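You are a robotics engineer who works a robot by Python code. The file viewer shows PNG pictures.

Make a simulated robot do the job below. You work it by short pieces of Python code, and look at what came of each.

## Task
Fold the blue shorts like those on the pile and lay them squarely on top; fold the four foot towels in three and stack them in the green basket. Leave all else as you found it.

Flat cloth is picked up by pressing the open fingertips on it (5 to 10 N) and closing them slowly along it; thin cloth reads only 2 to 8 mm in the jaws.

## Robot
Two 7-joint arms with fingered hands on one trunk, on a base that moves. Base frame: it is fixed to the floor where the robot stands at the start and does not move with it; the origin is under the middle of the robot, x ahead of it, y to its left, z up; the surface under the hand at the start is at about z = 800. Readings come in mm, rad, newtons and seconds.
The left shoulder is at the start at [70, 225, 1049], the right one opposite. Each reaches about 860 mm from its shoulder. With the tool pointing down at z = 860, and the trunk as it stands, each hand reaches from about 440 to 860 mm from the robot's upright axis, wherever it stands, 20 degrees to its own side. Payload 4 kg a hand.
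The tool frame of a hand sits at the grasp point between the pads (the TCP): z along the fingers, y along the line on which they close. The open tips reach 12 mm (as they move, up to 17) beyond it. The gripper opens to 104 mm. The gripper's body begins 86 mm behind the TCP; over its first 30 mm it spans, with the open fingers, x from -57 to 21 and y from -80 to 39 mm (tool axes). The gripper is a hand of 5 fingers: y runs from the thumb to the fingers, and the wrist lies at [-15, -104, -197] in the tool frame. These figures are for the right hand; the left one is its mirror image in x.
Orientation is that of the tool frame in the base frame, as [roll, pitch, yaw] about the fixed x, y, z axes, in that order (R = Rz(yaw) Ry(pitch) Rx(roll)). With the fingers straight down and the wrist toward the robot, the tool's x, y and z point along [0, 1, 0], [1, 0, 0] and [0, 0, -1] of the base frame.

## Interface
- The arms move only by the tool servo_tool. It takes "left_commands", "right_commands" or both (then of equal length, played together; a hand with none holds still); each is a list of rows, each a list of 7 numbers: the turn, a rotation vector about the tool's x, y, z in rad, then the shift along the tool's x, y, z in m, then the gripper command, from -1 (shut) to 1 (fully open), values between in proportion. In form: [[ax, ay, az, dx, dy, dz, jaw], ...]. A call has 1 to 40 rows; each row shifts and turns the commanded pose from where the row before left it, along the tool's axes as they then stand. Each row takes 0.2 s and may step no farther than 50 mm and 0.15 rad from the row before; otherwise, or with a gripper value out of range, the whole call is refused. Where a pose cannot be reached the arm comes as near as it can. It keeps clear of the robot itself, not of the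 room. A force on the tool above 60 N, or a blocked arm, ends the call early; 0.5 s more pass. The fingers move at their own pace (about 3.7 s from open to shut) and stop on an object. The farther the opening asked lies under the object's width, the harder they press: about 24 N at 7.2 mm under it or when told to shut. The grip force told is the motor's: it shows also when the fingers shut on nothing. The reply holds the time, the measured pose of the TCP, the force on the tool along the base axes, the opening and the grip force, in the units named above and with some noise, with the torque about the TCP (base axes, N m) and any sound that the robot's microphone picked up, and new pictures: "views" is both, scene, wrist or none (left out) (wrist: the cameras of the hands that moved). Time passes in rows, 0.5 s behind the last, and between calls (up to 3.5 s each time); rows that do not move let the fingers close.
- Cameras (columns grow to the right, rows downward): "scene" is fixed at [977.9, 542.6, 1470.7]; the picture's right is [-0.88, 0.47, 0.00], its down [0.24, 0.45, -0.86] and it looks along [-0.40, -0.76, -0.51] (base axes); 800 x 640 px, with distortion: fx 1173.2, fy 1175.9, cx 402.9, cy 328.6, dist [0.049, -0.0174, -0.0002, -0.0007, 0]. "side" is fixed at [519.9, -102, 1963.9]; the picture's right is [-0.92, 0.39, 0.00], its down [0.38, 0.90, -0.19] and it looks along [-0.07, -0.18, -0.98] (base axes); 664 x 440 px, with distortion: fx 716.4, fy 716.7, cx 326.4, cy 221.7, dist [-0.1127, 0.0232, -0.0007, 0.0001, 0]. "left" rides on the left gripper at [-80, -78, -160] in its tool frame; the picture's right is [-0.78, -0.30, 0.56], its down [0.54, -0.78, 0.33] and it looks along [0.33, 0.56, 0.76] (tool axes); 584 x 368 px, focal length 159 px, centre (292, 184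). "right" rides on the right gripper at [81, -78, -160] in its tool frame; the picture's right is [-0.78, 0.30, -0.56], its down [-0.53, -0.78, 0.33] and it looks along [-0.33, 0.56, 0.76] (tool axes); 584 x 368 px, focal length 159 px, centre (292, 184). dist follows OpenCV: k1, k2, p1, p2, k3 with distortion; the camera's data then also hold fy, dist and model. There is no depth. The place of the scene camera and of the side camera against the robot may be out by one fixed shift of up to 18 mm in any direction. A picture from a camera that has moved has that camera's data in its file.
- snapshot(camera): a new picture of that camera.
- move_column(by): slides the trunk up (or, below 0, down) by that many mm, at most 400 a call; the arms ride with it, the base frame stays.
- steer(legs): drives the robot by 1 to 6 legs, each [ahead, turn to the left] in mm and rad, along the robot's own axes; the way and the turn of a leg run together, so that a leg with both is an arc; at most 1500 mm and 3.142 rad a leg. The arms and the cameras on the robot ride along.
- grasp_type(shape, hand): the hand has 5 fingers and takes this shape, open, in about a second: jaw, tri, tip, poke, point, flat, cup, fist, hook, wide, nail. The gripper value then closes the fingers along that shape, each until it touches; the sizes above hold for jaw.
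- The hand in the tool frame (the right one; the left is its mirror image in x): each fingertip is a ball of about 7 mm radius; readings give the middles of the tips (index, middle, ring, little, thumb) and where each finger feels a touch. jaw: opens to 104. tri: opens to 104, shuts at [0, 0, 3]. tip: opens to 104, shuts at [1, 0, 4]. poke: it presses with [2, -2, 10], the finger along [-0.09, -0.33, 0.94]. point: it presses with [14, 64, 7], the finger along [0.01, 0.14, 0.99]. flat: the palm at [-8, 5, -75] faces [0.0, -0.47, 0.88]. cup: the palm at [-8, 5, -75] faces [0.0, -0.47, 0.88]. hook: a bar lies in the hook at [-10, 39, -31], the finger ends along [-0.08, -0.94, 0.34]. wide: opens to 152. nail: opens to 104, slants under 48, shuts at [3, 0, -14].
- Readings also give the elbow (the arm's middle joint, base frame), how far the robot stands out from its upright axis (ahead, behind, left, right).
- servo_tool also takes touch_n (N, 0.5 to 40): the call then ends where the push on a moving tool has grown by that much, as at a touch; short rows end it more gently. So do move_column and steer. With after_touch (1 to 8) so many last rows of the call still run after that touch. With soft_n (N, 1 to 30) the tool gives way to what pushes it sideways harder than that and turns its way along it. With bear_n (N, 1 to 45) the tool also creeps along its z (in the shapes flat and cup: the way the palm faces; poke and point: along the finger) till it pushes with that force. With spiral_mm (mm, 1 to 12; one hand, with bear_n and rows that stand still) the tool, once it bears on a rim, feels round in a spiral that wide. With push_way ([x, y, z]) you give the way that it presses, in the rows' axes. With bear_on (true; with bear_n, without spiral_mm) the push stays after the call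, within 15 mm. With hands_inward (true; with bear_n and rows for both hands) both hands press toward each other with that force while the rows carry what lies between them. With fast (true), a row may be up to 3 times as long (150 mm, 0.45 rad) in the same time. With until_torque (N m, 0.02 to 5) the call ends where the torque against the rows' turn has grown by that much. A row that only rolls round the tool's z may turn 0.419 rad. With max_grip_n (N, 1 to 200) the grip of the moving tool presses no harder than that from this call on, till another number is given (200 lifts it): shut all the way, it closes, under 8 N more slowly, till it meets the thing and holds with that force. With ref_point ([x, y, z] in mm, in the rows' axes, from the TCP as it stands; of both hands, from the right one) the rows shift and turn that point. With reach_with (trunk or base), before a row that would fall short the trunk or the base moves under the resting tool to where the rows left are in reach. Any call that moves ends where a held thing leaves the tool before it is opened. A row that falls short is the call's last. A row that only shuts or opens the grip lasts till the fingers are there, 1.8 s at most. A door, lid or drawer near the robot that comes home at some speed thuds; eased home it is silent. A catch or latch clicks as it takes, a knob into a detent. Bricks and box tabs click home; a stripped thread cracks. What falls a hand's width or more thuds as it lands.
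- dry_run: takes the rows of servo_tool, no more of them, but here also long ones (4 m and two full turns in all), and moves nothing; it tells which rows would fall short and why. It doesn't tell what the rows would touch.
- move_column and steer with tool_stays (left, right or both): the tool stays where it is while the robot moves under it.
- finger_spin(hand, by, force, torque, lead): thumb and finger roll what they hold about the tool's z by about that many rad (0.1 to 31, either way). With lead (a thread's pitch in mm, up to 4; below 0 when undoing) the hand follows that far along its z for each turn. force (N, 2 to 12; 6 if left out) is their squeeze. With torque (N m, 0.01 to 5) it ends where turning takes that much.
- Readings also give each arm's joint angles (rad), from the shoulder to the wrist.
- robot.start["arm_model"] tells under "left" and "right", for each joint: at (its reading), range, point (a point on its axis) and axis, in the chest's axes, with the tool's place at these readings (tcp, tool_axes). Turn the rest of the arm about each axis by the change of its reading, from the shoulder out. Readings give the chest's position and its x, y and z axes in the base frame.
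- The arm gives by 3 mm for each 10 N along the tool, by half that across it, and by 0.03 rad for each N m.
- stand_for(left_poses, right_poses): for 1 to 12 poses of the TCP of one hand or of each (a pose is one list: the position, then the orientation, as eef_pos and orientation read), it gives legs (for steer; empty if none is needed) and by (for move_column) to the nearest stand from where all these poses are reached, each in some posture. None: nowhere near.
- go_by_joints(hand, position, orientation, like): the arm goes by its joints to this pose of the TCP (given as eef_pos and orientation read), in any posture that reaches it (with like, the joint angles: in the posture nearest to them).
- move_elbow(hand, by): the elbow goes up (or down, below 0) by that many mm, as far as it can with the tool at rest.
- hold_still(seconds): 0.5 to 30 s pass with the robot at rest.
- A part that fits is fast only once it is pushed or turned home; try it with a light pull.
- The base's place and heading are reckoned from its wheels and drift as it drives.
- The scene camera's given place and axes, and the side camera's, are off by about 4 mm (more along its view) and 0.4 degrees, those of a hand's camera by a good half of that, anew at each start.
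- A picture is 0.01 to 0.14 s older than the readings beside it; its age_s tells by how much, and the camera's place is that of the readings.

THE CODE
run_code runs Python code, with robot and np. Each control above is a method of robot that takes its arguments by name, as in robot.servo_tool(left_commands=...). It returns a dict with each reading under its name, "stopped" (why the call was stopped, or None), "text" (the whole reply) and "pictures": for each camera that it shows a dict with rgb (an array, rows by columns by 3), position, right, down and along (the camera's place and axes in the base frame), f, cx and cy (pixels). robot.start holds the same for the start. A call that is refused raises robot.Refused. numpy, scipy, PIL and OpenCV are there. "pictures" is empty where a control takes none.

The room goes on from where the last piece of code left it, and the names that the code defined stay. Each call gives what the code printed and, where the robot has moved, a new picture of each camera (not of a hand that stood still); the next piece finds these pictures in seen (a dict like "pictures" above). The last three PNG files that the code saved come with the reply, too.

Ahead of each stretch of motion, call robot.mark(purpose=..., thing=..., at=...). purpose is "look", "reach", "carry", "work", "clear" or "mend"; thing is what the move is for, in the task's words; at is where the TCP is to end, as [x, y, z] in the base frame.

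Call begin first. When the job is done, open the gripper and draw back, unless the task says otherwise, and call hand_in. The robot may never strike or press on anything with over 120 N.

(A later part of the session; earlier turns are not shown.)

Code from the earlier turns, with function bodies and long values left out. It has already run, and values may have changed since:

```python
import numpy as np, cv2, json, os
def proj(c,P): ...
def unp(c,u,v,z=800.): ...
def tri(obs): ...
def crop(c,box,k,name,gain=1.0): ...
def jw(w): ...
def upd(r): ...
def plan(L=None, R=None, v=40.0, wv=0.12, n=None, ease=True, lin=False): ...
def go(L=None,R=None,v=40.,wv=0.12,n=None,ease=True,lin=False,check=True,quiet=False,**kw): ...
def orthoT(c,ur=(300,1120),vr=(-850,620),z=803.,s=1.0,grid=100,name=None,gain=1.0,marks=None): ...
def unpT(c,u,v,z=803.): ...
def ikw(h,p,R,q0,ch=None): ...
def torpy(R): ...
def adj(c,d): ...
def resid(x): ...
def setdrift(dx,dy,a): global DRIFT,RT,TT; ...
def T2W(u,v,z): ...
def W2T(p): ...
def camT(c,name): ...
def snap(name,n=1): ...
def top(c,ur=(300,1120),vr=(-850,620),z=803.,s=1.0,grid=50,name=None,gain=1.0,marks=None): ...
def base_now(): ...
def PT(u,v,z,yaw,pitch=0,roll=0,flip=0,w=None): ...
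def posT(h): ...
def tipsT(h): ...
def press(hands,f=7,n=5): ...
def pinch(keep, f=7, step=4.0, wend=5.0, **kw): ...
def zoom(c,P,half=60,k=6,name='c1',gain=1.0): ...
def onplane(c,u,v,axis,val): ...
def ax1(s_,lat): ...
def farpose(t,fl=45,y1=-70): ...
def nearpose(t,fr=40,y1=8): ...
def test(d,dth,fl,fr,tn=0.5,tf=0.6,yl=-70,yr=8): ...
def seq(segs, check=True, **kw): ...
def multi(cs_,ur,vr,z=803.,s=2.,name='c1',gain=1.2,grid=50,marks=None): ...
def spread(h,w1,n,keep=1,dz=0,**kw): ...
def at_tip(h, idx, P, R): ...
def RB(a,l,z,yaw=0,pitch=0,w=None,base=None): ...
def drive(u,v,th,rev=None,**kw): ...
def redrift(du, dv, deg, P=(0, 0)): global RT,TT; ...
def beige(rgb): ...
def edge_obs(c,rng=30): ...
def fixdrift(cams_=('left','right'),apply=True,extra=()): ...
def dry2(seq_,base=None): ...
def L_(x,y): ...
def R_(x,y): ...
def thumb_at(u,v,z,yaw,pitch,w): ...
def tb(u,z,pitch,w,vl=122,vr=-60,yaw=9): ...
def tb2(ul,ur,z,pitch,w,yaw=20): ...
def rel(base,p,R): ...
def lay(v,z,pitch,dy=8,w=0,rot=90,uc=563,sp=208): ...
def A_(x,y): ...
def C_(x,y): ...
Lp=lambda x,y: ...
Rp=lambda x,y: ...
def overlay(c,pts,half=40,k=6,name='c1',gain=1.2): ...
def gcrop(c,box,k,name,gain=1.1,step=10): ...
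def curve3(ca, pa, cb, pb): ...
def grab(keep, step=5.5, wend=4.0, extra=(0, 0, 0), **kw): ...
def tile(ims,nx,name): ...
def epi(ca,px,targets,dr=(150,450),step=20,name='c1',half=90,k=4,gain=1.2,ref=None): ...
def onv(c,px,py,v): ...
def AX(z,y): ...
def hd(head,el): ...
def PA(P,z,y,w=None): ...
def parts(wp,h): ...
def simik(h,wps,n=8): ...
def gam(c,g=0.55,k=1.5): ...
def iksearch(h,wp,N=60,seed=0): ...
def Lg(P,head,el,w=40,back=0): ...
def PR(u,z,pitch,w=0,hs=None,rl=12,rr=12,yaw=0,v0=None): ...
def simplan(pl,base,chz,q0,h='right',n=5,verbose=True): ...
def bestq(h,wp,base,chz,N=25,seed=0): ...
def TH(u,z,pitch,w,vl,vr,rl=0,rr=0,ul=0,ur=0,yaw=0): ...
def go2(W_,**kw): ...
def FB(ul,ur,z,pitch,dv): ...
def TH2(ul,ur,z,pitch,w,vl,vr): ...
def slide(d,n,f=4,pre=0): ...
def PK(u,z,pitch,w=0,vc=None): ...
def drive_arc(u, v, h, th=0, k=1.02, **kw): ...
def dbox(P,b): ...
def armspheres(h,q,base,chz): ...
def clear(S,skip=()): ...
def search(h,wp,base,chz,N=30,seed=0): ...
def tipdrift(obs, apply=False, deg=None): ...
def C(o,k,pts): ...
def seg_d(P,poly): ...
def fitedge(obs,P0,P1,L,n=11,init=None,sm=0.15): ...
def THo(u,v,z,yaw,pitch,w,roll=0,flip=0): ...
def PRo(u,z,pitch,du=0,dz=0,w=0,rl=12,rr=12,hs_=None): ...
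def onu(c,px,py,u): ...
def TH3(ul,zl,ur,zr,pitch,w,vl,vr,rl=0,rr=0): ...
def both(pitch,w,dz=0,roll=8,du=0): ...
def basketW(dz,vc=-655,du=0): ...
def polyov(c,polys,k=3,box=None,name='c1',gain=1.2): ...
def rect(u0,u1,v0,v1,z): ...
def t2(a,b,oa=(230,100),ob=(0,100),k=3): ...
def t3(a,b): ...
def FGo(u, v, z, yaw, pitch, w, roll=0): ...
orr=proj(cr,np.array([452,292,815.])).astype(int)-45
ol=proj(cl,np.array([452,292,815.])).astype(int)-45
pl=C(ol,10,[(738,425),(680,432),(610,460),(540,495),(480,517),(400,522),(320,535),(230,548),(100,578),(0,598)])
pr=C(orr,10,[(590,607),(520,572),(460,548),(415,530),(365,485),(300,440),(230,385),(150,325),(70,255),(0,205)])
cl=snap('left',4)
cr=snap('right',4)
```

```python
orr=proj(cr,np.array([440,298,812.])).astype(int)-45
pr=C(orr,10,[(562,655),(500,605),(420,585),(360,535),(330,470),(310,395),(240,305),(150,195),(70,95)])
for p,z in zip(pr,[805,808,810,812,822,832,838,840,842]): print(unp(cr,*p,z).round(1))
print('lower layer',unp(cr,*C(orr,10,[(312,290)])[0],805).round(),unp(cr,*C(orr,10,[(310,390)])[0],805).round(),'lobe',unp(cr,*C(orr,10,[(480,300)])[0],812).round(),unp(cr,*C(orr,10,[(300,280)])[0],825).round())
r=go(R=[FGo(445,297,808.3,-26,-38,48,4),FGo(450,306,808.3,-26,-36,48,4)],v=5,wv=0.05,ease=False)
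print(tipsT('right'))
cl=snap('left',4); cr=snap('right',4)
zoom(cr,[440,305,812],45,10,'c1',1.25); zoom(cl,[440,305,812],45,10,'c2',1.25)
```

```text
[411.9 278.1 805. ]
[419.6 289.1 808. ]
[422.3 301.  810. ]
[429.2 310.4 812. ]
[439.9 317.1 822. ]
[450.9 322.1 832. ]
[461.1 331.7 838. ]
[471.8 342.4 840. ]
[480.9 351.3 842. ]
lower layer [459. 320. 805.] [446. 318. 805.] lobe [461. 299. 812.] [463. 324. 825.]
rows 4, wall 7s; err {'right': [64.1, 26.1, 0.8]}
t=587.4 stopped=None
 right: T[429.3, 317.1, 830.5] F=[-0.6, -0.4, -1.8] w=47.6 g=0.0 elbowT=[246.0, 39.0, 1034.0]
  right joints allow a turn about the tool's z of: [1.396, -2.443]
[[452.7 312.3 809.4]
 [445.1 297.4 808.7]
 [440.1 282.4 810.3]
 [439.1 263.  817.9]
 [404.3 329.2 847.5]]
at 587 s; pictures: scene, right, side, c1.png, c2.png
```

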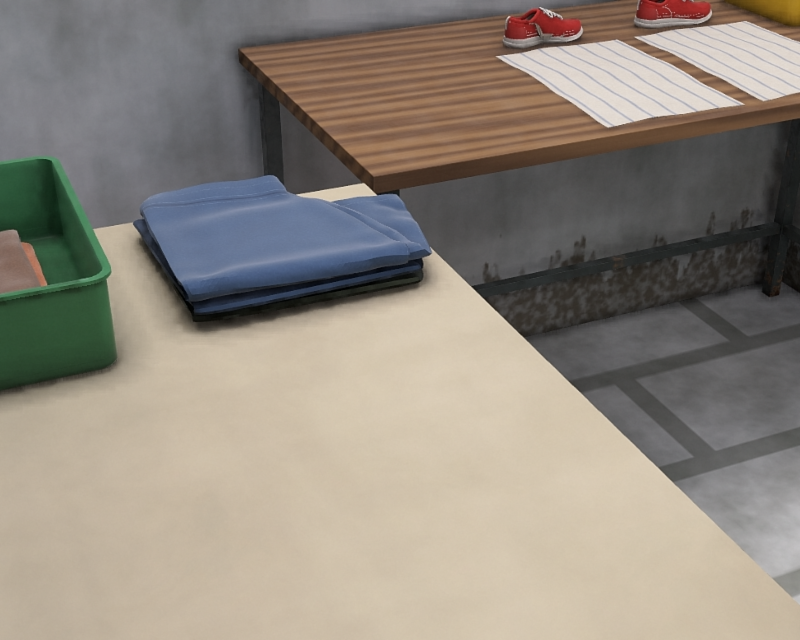

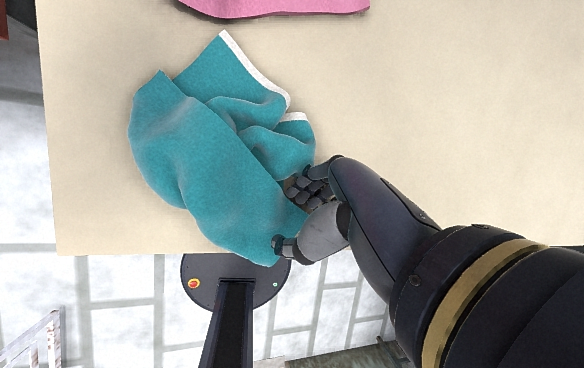

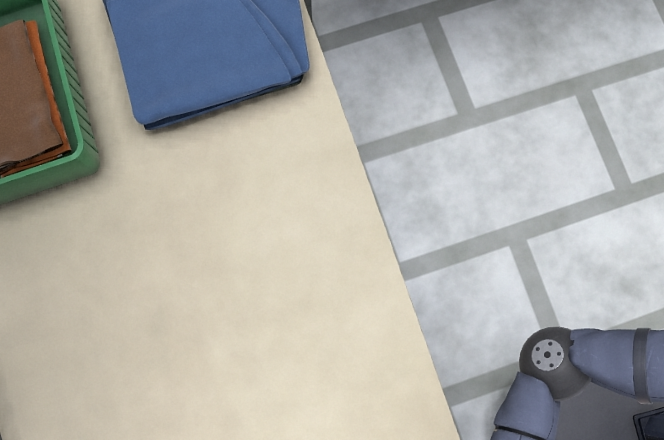

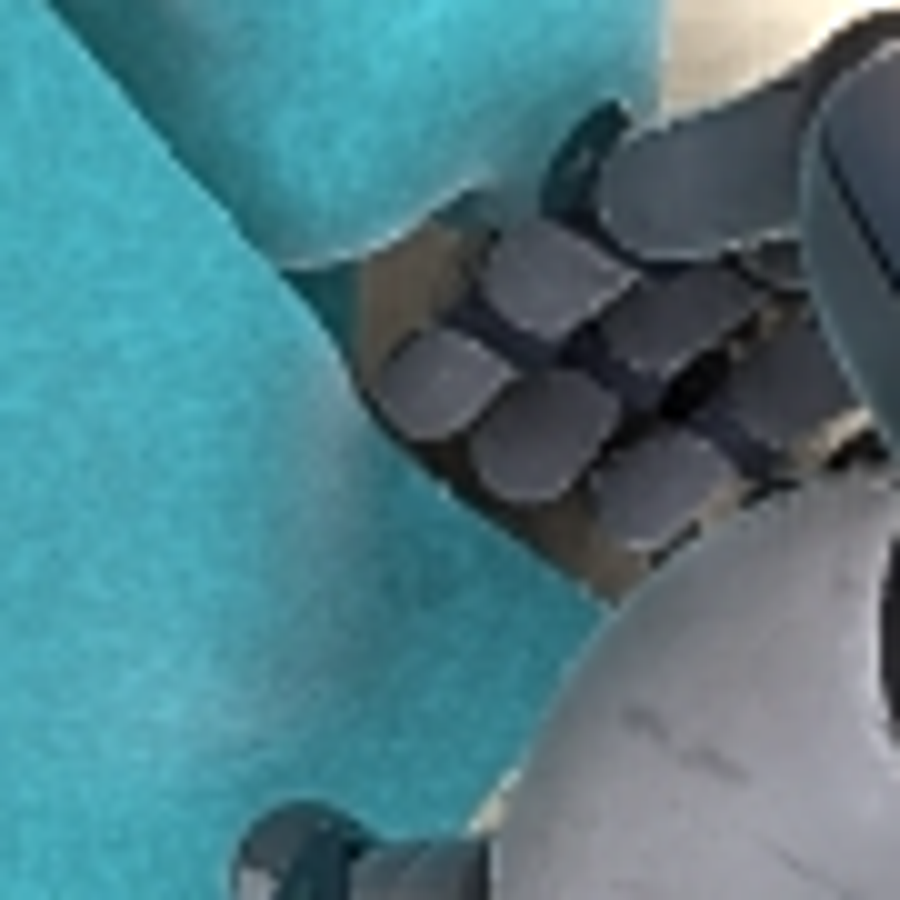

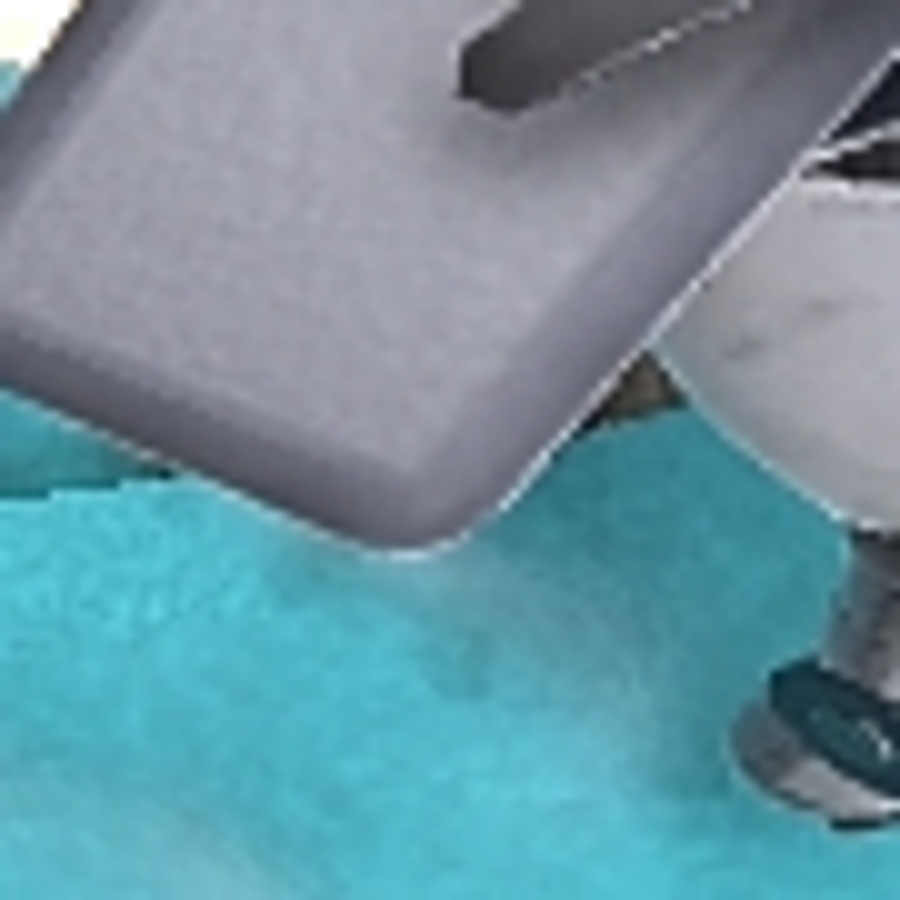

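```python
r=go(R=[FGo(446,314,809.5,-26,-36,48,10),FGo(436,322,810,-26,-36,48,12)],v=5,wv=0.05,ease=False)
print(tipsT('right'))
cl=snap('left',4); cr=snap('right',4)
zoom(cr,[436,315,812],45,10,'c1',1.25)
```

```text
rows 5, wall 7s; err {'right': [64.2, 23.5, 0.2]}
t=588.6 stopped=None
 right: T[415.2, 330.0, 831.6] F=[-0.1, -0.7, -1.7] w=47.6 g=0.1 elbowT=[226.0, 23.0, 1018.0]
  right joints allow a turn about the tool's z of: [1.745, -2.618]
[[439.2 325.7 811.1]
 [430.6 311.5 808.6]
 [424.5 296.8 808.4]
 [421.7 276.9 813.8]
 [390.3 342.3 848.7]]
at 589 s; pictures: scene, right, side, c1.png
```

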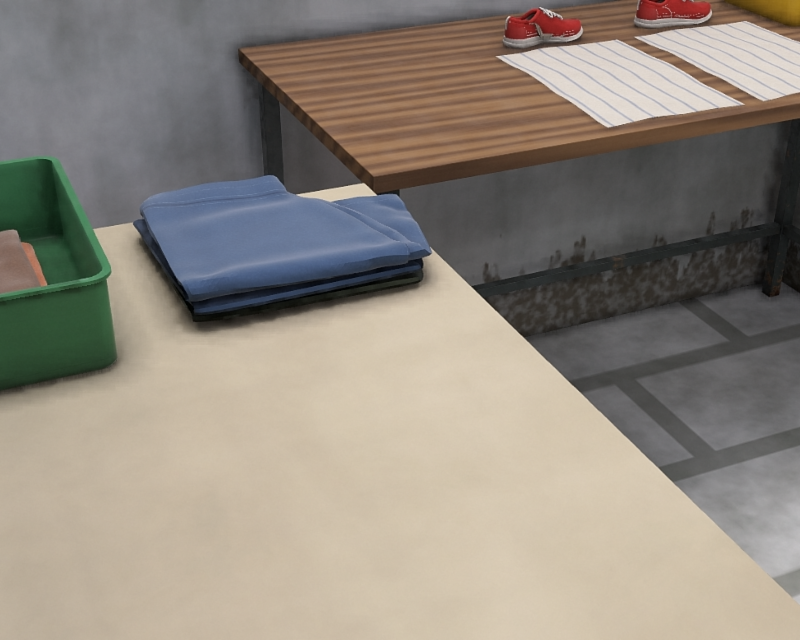

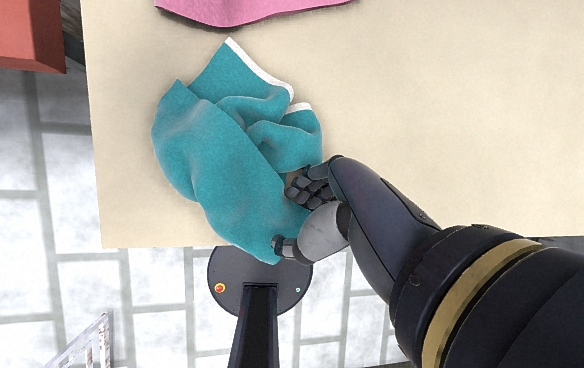

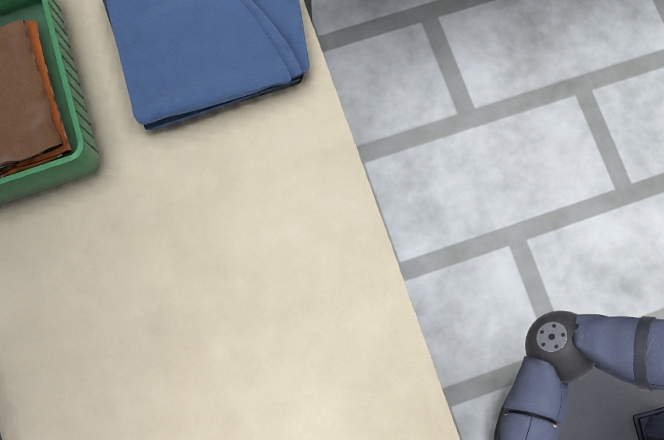

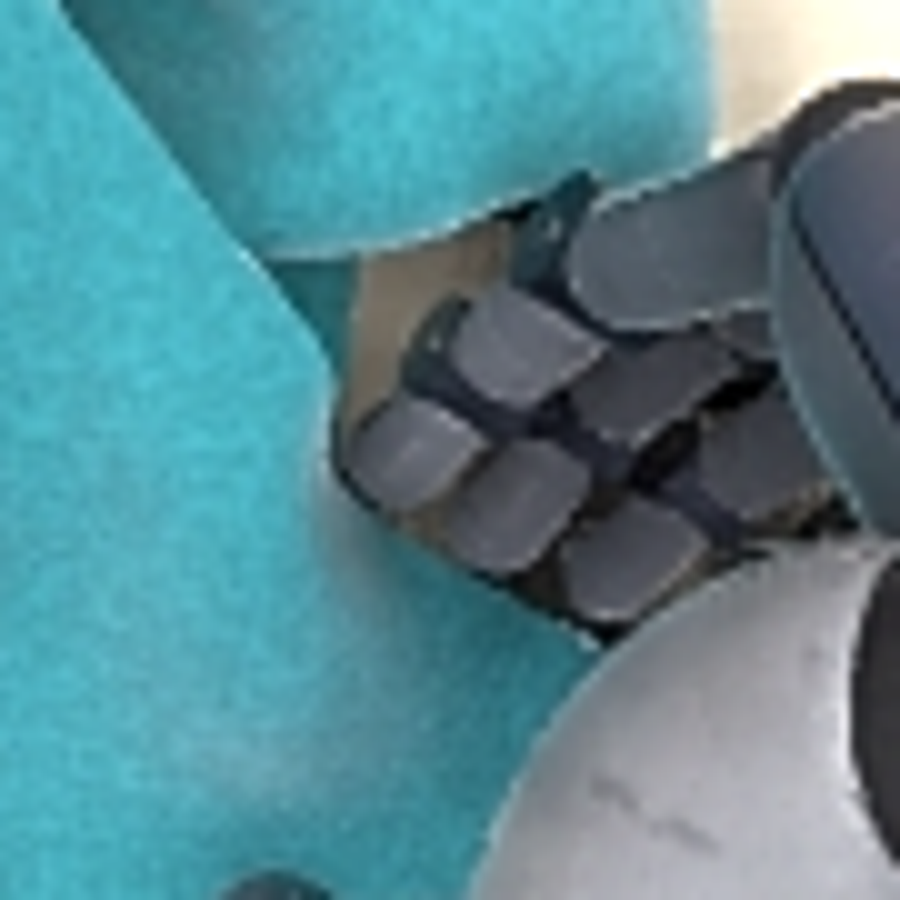

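```python
multi([cl,cr],(310,600),(240,500),z=815,s=2.8,name='c3',gain=1.1,grid=25)
```

```text
at 589 s; pictures: c3.png
```

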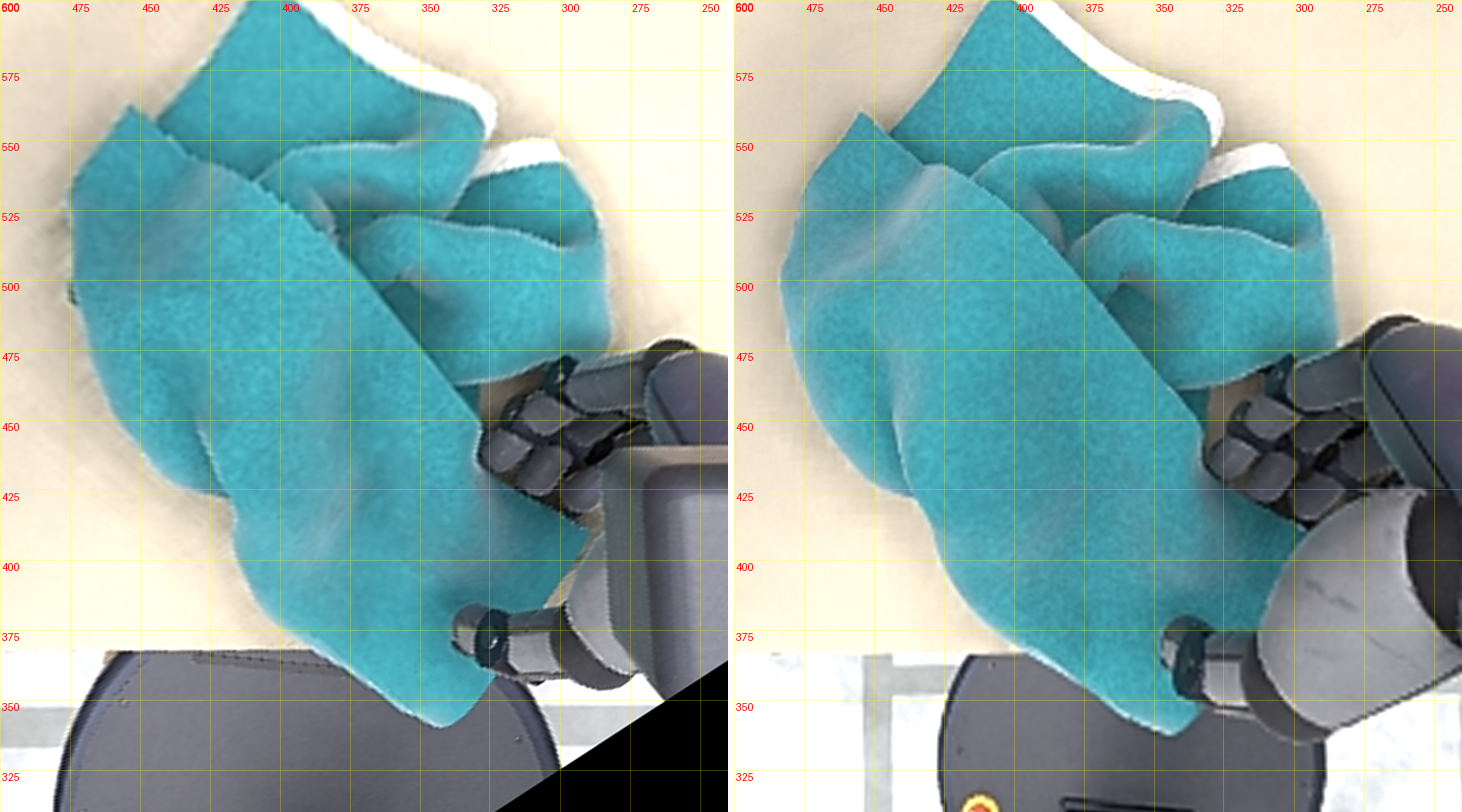

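```python
r=go(R=[FGo(436,317,812,-28,-22,56,6),FGo(437,314,811,-28,-7,56,2)],wv=0.1,ease=False)
print(tipsT('right'))
r=press(['right'],f=7,n=4); print(tipsT('right'))
r=pinch({'right':1},f=7)
print(tipsT('right'))
cl=snap('left',4); cr=snap('right',4)
zoom(cr,posT('right'),60,8,'c1',1.25); zoom(cl,posT('right'),60,8,'c2',1.25)
```

```text
rows 6, wall 9s; err {'right': [64.4, 25.5, 0.2]}
t=590.2 stopped=None
 right: T[406.8, 330.7, 819.4] F=[-0.8, -0.2, -0.9] w=55.2 g=0.1 elbowT=[241.0, 49.0, 1021.0]
  right joints allow a turn about the tool's z of: [1.396, -1.571]
[[440.1 320.7 811.8]
 [431.5 304.8 810.4]
 [425.  290.9 814.1]
 [420.  274.1 824.6]
 [375.2 348.2 820.5]]
t=591.2 stopped=None
 right: T[407.0, 330.8, 815.2] F=[-0.2, -1.0, 7.2] w=55.2 g=0.1 elbowT=[239.0, 50.0, 1019.0]
  left_mean force: [-0.97, -0.84, 1.33]
  right_mean force: [-0.03, -0.57, 3.92]
  right_touch: [[8.1, 37.0, 12.3], [-14.8, 34.1, 11.3], None, None, None]
  right joints allow a turn about the tool's z of: [1.396, -1.571]
[[440.3 320.8 807.8]
 [432.3 305.  807.9]
 [425.2 291.  810. ]
 [420.1 274.2 820.5]
 [375.4 348.3 816.1]]
t=594.8 stopped=None
 right: T[428.5, 321.2, 812.7] F=[-2.4, 1.4, 7.3] w=9.2 g=24.1 elbowT=[241.0, 46.0, 1023.0]
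  left_mean force: [-0.63, -1.82, 1.58]
  right_mean force: [-2.41, 0.74, 7.98]
  right_touch: [[7.3, 14.4, 12.6], None, None, None, None]
  right joints allow a turn about the tool's z of: [1.571, -1.396]
[[443.  319.4 807.4]
 [431.6 306.9 808.9]
 [423.1 293.  810. ]
 [418.  277.4 820.9]
 [427.7 323.1 814.4]]
at 595 s; pictures: scene, right, side, c1.png, c2.png
```

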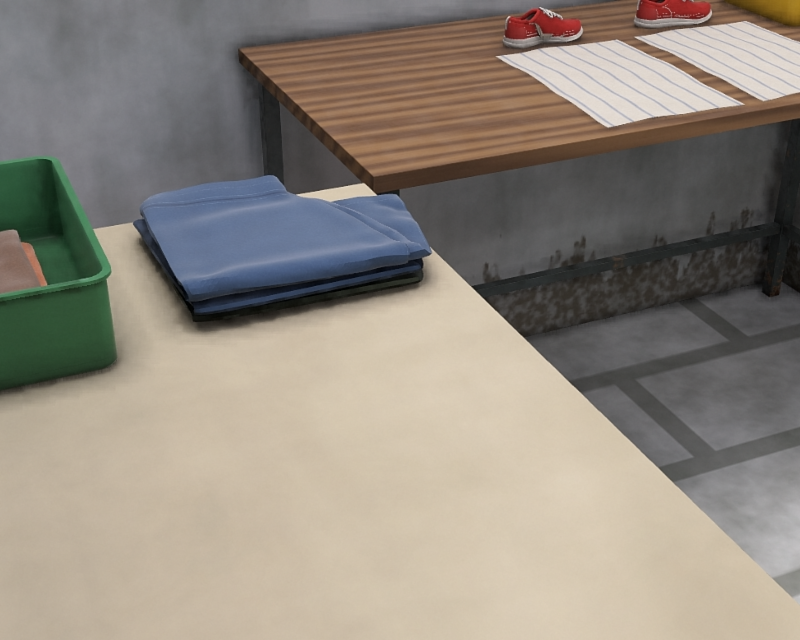

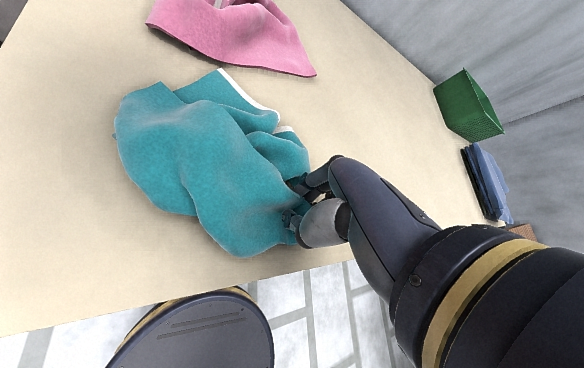

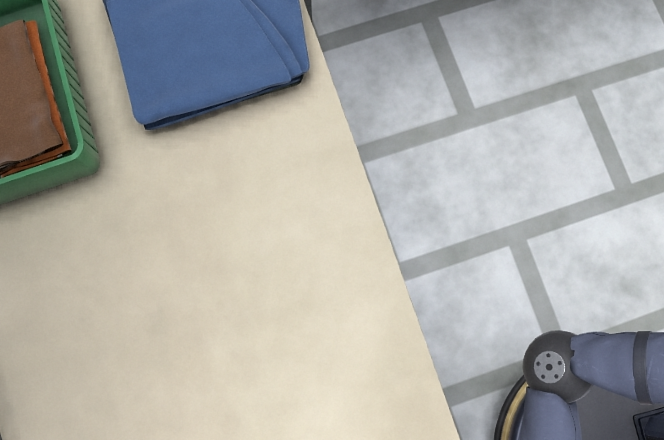

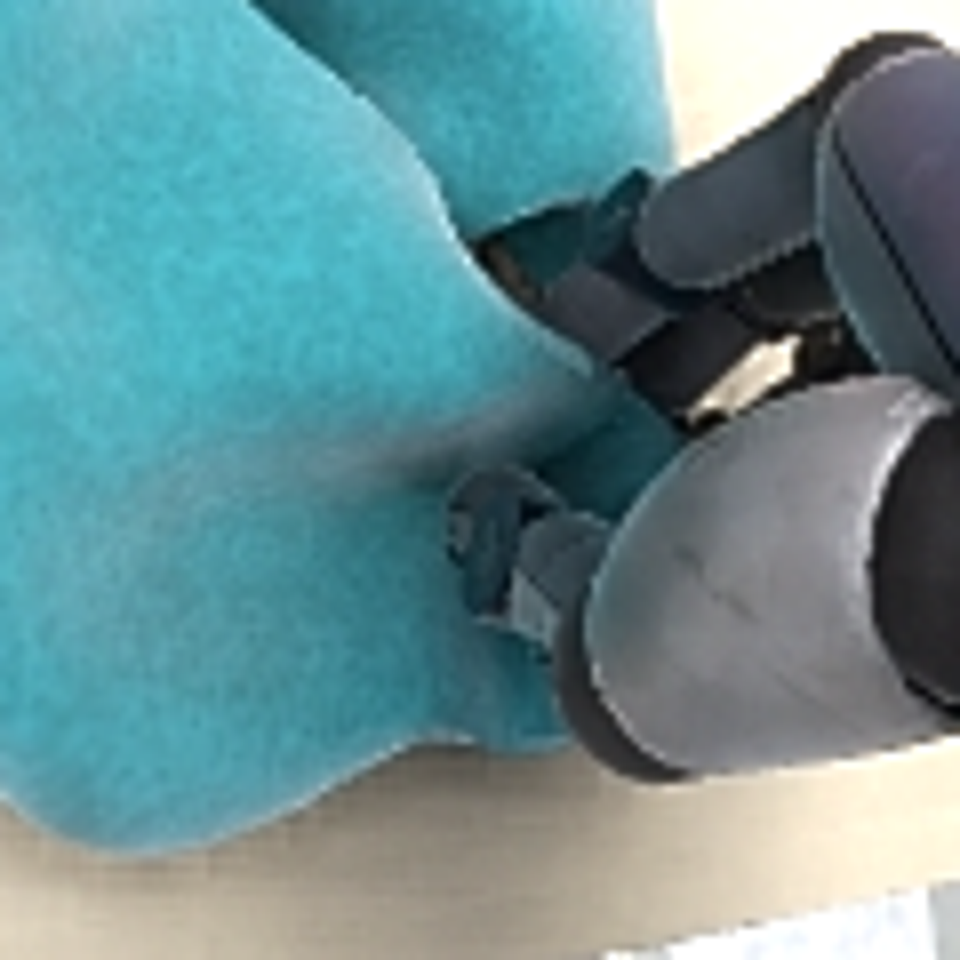

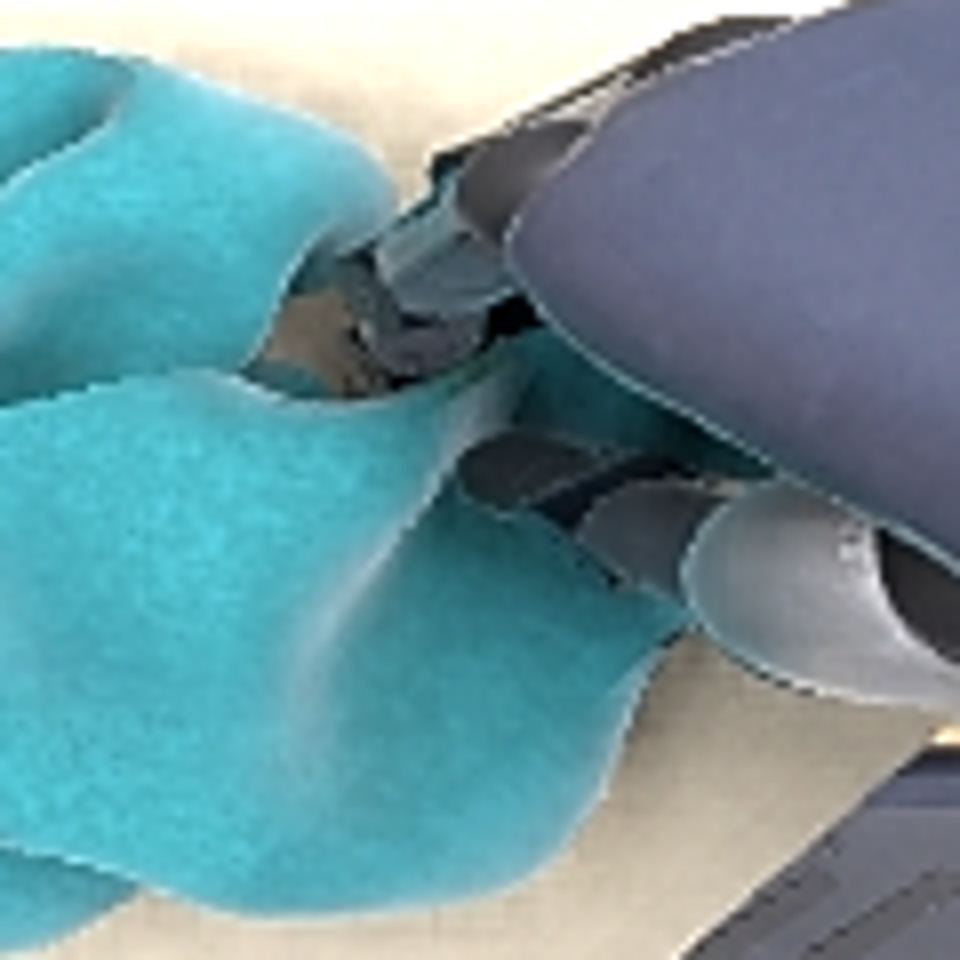

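```python
robot.mark(purpose='work',thing='teal foot towel, lift by the right corner',at=T2W(450,280,930).round().tolist())
r=go(R=[PT(432,315,850,-26,-5,2,w=0),PT(445,290,925,-20,5,8,w=0)],v=22)
cl=snap('left',4); cr=snap('right',4)
crop(cl,(300,80,584,340),3.5,'c1',1.2); crop(cr,(120,100,380,360),3.7,'c2',1.2)
```

```text
rows 8, wall 14s; err {'right': [65.0, 22.5, -4.3]}
t=597.0 stopped=None
 right: T[445.8, 287.7, 920.7] F=[-0.5, 0.0, 0.2] w=6.8 g=24.4 elbowT=[243.0, -8.0, 1067.0]
  right joints allow a turn about the tool's z of: [1.396, -4.363]
at 597 s; pictures: scene, right, side, c1.png, c2.png
```

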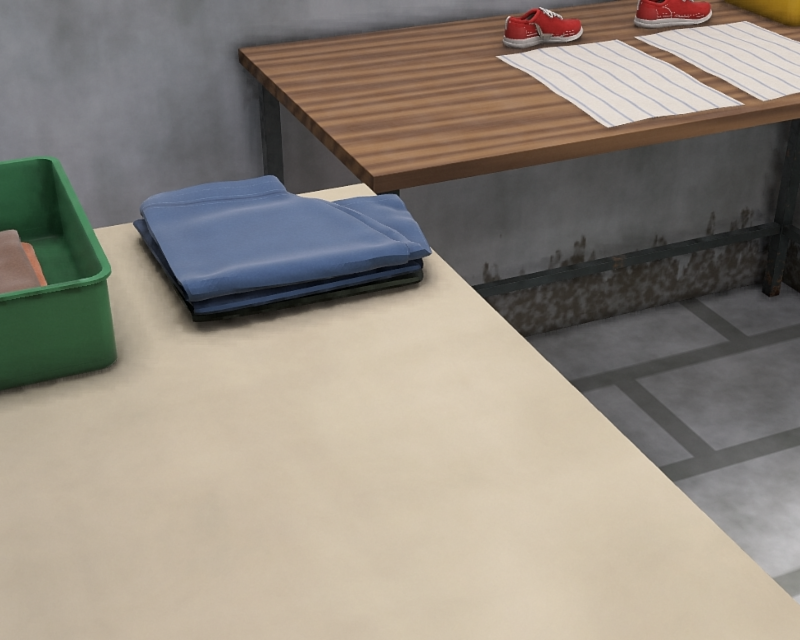

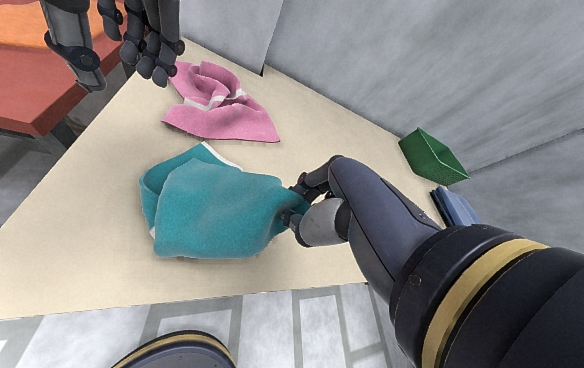

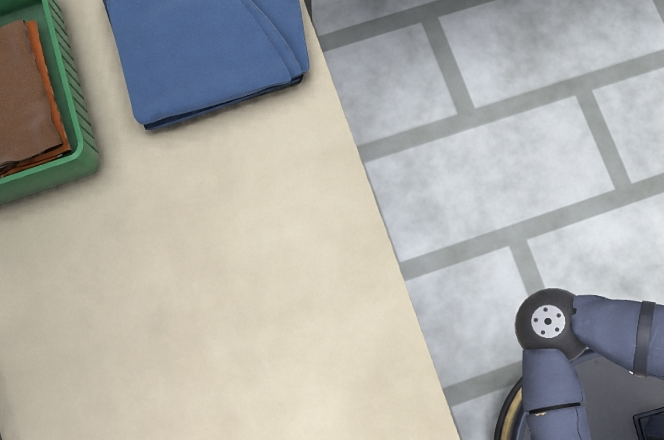

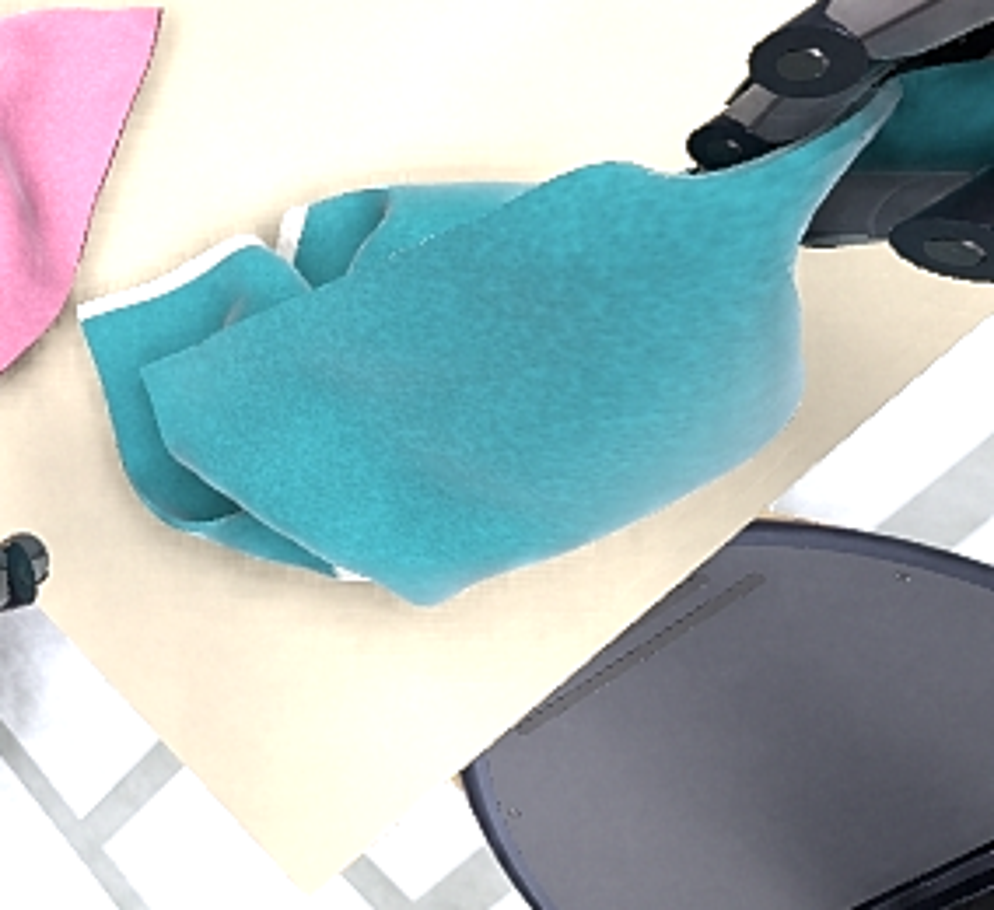

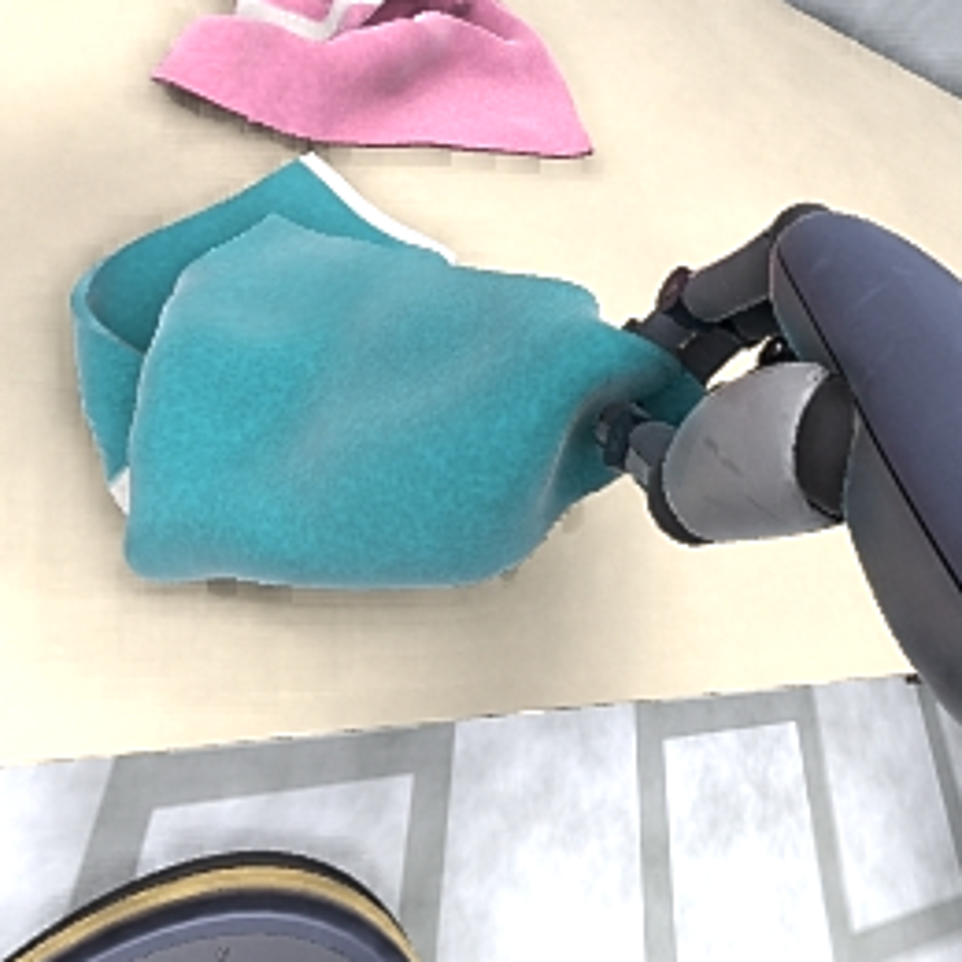

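```python
Lc=lambda pts:C((300,80),3.5,pts); Rc=lambda pts:C((120,100),3.7,pts)
print('P2',t3(Lc([(141,368)])[0],Rc([(272,212)])[0]))
print('band corner',t3(Lc([(78,305)])[0],Rc([(310,152)])[0]))
print('fold L',t3(Lc([(425,605)])[0],Rc([(128,570)])[0]))
print('short'); print(curve3(cl,Lc([(141,368),(200,342),(260,315),(330,283),(420,243),(520,192),(600,163),(680,175)]),cr,Rc([(272,212),(310,230),(370,243),(450,263),(530,275),(585,287),(600,318),(640,335)])))
print('long'); print(curve3(cl,Lc([(152,405),(168,450),(220,492),(290,540),(360,575)]),cr,Rc([(272,212),(235,240),(190,265),(165,310),(140,380),(130,460),(126,560)])))
print(cl['position'].round(),cr['position'].round())
```

```text
P2 ([564.9, 409.7, 817.7], 1.5)
band corner ([621.0, 403.9, 801.1], 1.7)
fold L ([411.8, 416.8, 814.0], 2.3)
short
[[566.7 407.8 812.2   0.    6. ]
 [547.7 380.7 835.1   0.   37. ]
 [531.9 359.3 858.3   0.   64. ]
 [517.8 339.6 878.2   0.   92. ]
 [503.6 322.3 902.2   0.3 121. ]
 [493.1 305.4 919.    0.3 151. ]
 [483.7 289.1 915.1   0.2 180. ]
 [471.7 295.4 933.4   0.2 184. ]]
long
[[548.7 419.1 819.3   0.2  17. ]
 [528.4 431.9 820.    0.1  46. ]
 [498.2 429.1 842.8   0.1  68. ]
 [468.7 424.4 861.2   0.   97. ]
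 [452.9 415.5 897.6   0.   99. ]]
[ 499.  399. 1116.] [ 380.  371. 1082.]
at 597 s; pictures: none, as the robot has not moved
```

```python
b=base_now()
def RBo(a,l,z,yaw,pitch,roll,w,base=None):
    b=base or base_now(); th=np.radians(b[2])
    return PT(b[0]+a*np.cos(th)-l*np.sin(th),b[1]+a*np.sin(th)+l*np.cos(th),z,b[2]+yaw,pitch,roll,w=w)
def RBp(a,l,z):
    th=np.radians(b[2]); return np.array([b[0]+a*np.cos(th)-l*np.sin(th),b[1]+a*np.sin(th)+l*np.cos(th),z])
for dz in (0,70,135):
  for (a,l,yaw,ro) in ((600,-40,10,-60),(600,-80,0,-60),(600,-120,-10,-65),(600,40,23,-60)):
    Wp=[(Lg(RBp(a,l+60,1040),b[2]-40,-15,50,back=120),RBo(a-50,l,1080,yaw/2,10,ro/2,0)),(Lg(RBp(a,l+30,1030),b[2]-25,-10,44,back=70),RBo(a,l,1230,yaw,10,ro,0)),(Lg(RBp(a,l+30,1020),b[2]-25,-10,44),RBo(a,l,1230,yaw,10,ro,0))]
    print(dz,(a,l,yaw,ro),dry2(Wp,base=(b[0],b[1],b[2],dz)))
```

```text
0 (600, -40, 10, -60) every row is in reach
0 (600, -80, 0, -60) every row is in reach
0 (600, -120, -10, -65) every row is in reach
0 (600, 40, 23, -60) every row is in reach
70 (600, -40, 10, -60) every row is in reach
70 (600, -80, 0, -60) every row is in reach
70 (600, -120, -10, -65) every row is in reach
70 (600, 40, 23, -60) every row is in reach
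135 (600, -40, 10, -60) every row is in reach
135 (600, -80, 0, -60) every row is in reach
135 (600, -120, -10, -65) every row is in reach
135 (600, 40, 23, -60) every row is in reach
at 597 s; pictures: scene, side
```

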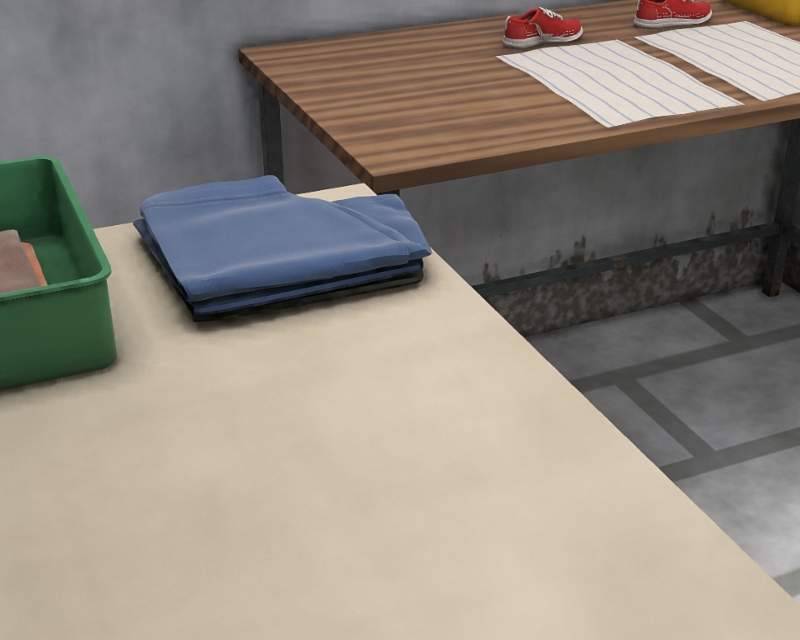

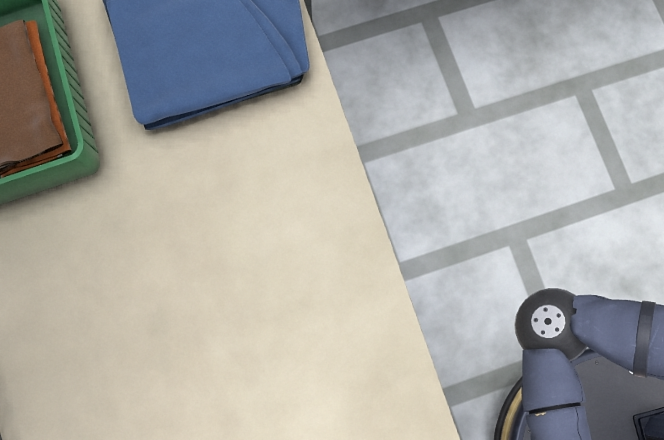

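```python
robot.mark(purpose='work',thing='teal foot towel, lift till the short edge hangs',at=T2W(460,310,1095).round().tolist())
r=go(L=[PT(520,540,1000,-20,15,-20,w=48),Lg((470,400,925),-45,-20,48,back=110)],R=[PT(452,300,1010,-10,15,-20,w=0),PT(460,310,1095,0,22,-55,w=0)],v=28)
cl=snap('left',3); cr=snap('right',3)
crop(cl,(200,0,584,368),2.7,'c1',1.2); crop(cr,(0,60,380,368),2.7,'c2',1.2)
print(cl['position'].round(),cr['position'].round())
```

```text
rows 19, wall 23s; err {'left': [64.7, 25.0, 0.3], 'right': [63.6, 24.3, -0.1]}
t=601.4 stopped=None
 left: T[397.4, 473.3, 962.9] F=[-3.0, 0.3, 1.7] w=47.6 g=0.1 elbowT=[-42.0, 714.0, 912.0]
 right: T[459.3, 309.5, 1094.9] F=[-3.1, 0.7, -1.9] w=6.4 g=23.9 elbowT=[292.0, 198.0, 1333.0]
  left joints allow a turn about the tool's z of: [5.236, -0.524]
  right joints allow a turn about the tool's z of: [0.175, -2.793]
[ 256.  504. 1093.] [ 377.  483. 1092.]
at 602 s; pictures: scene, right, left, side, c1.png, c2.png
```

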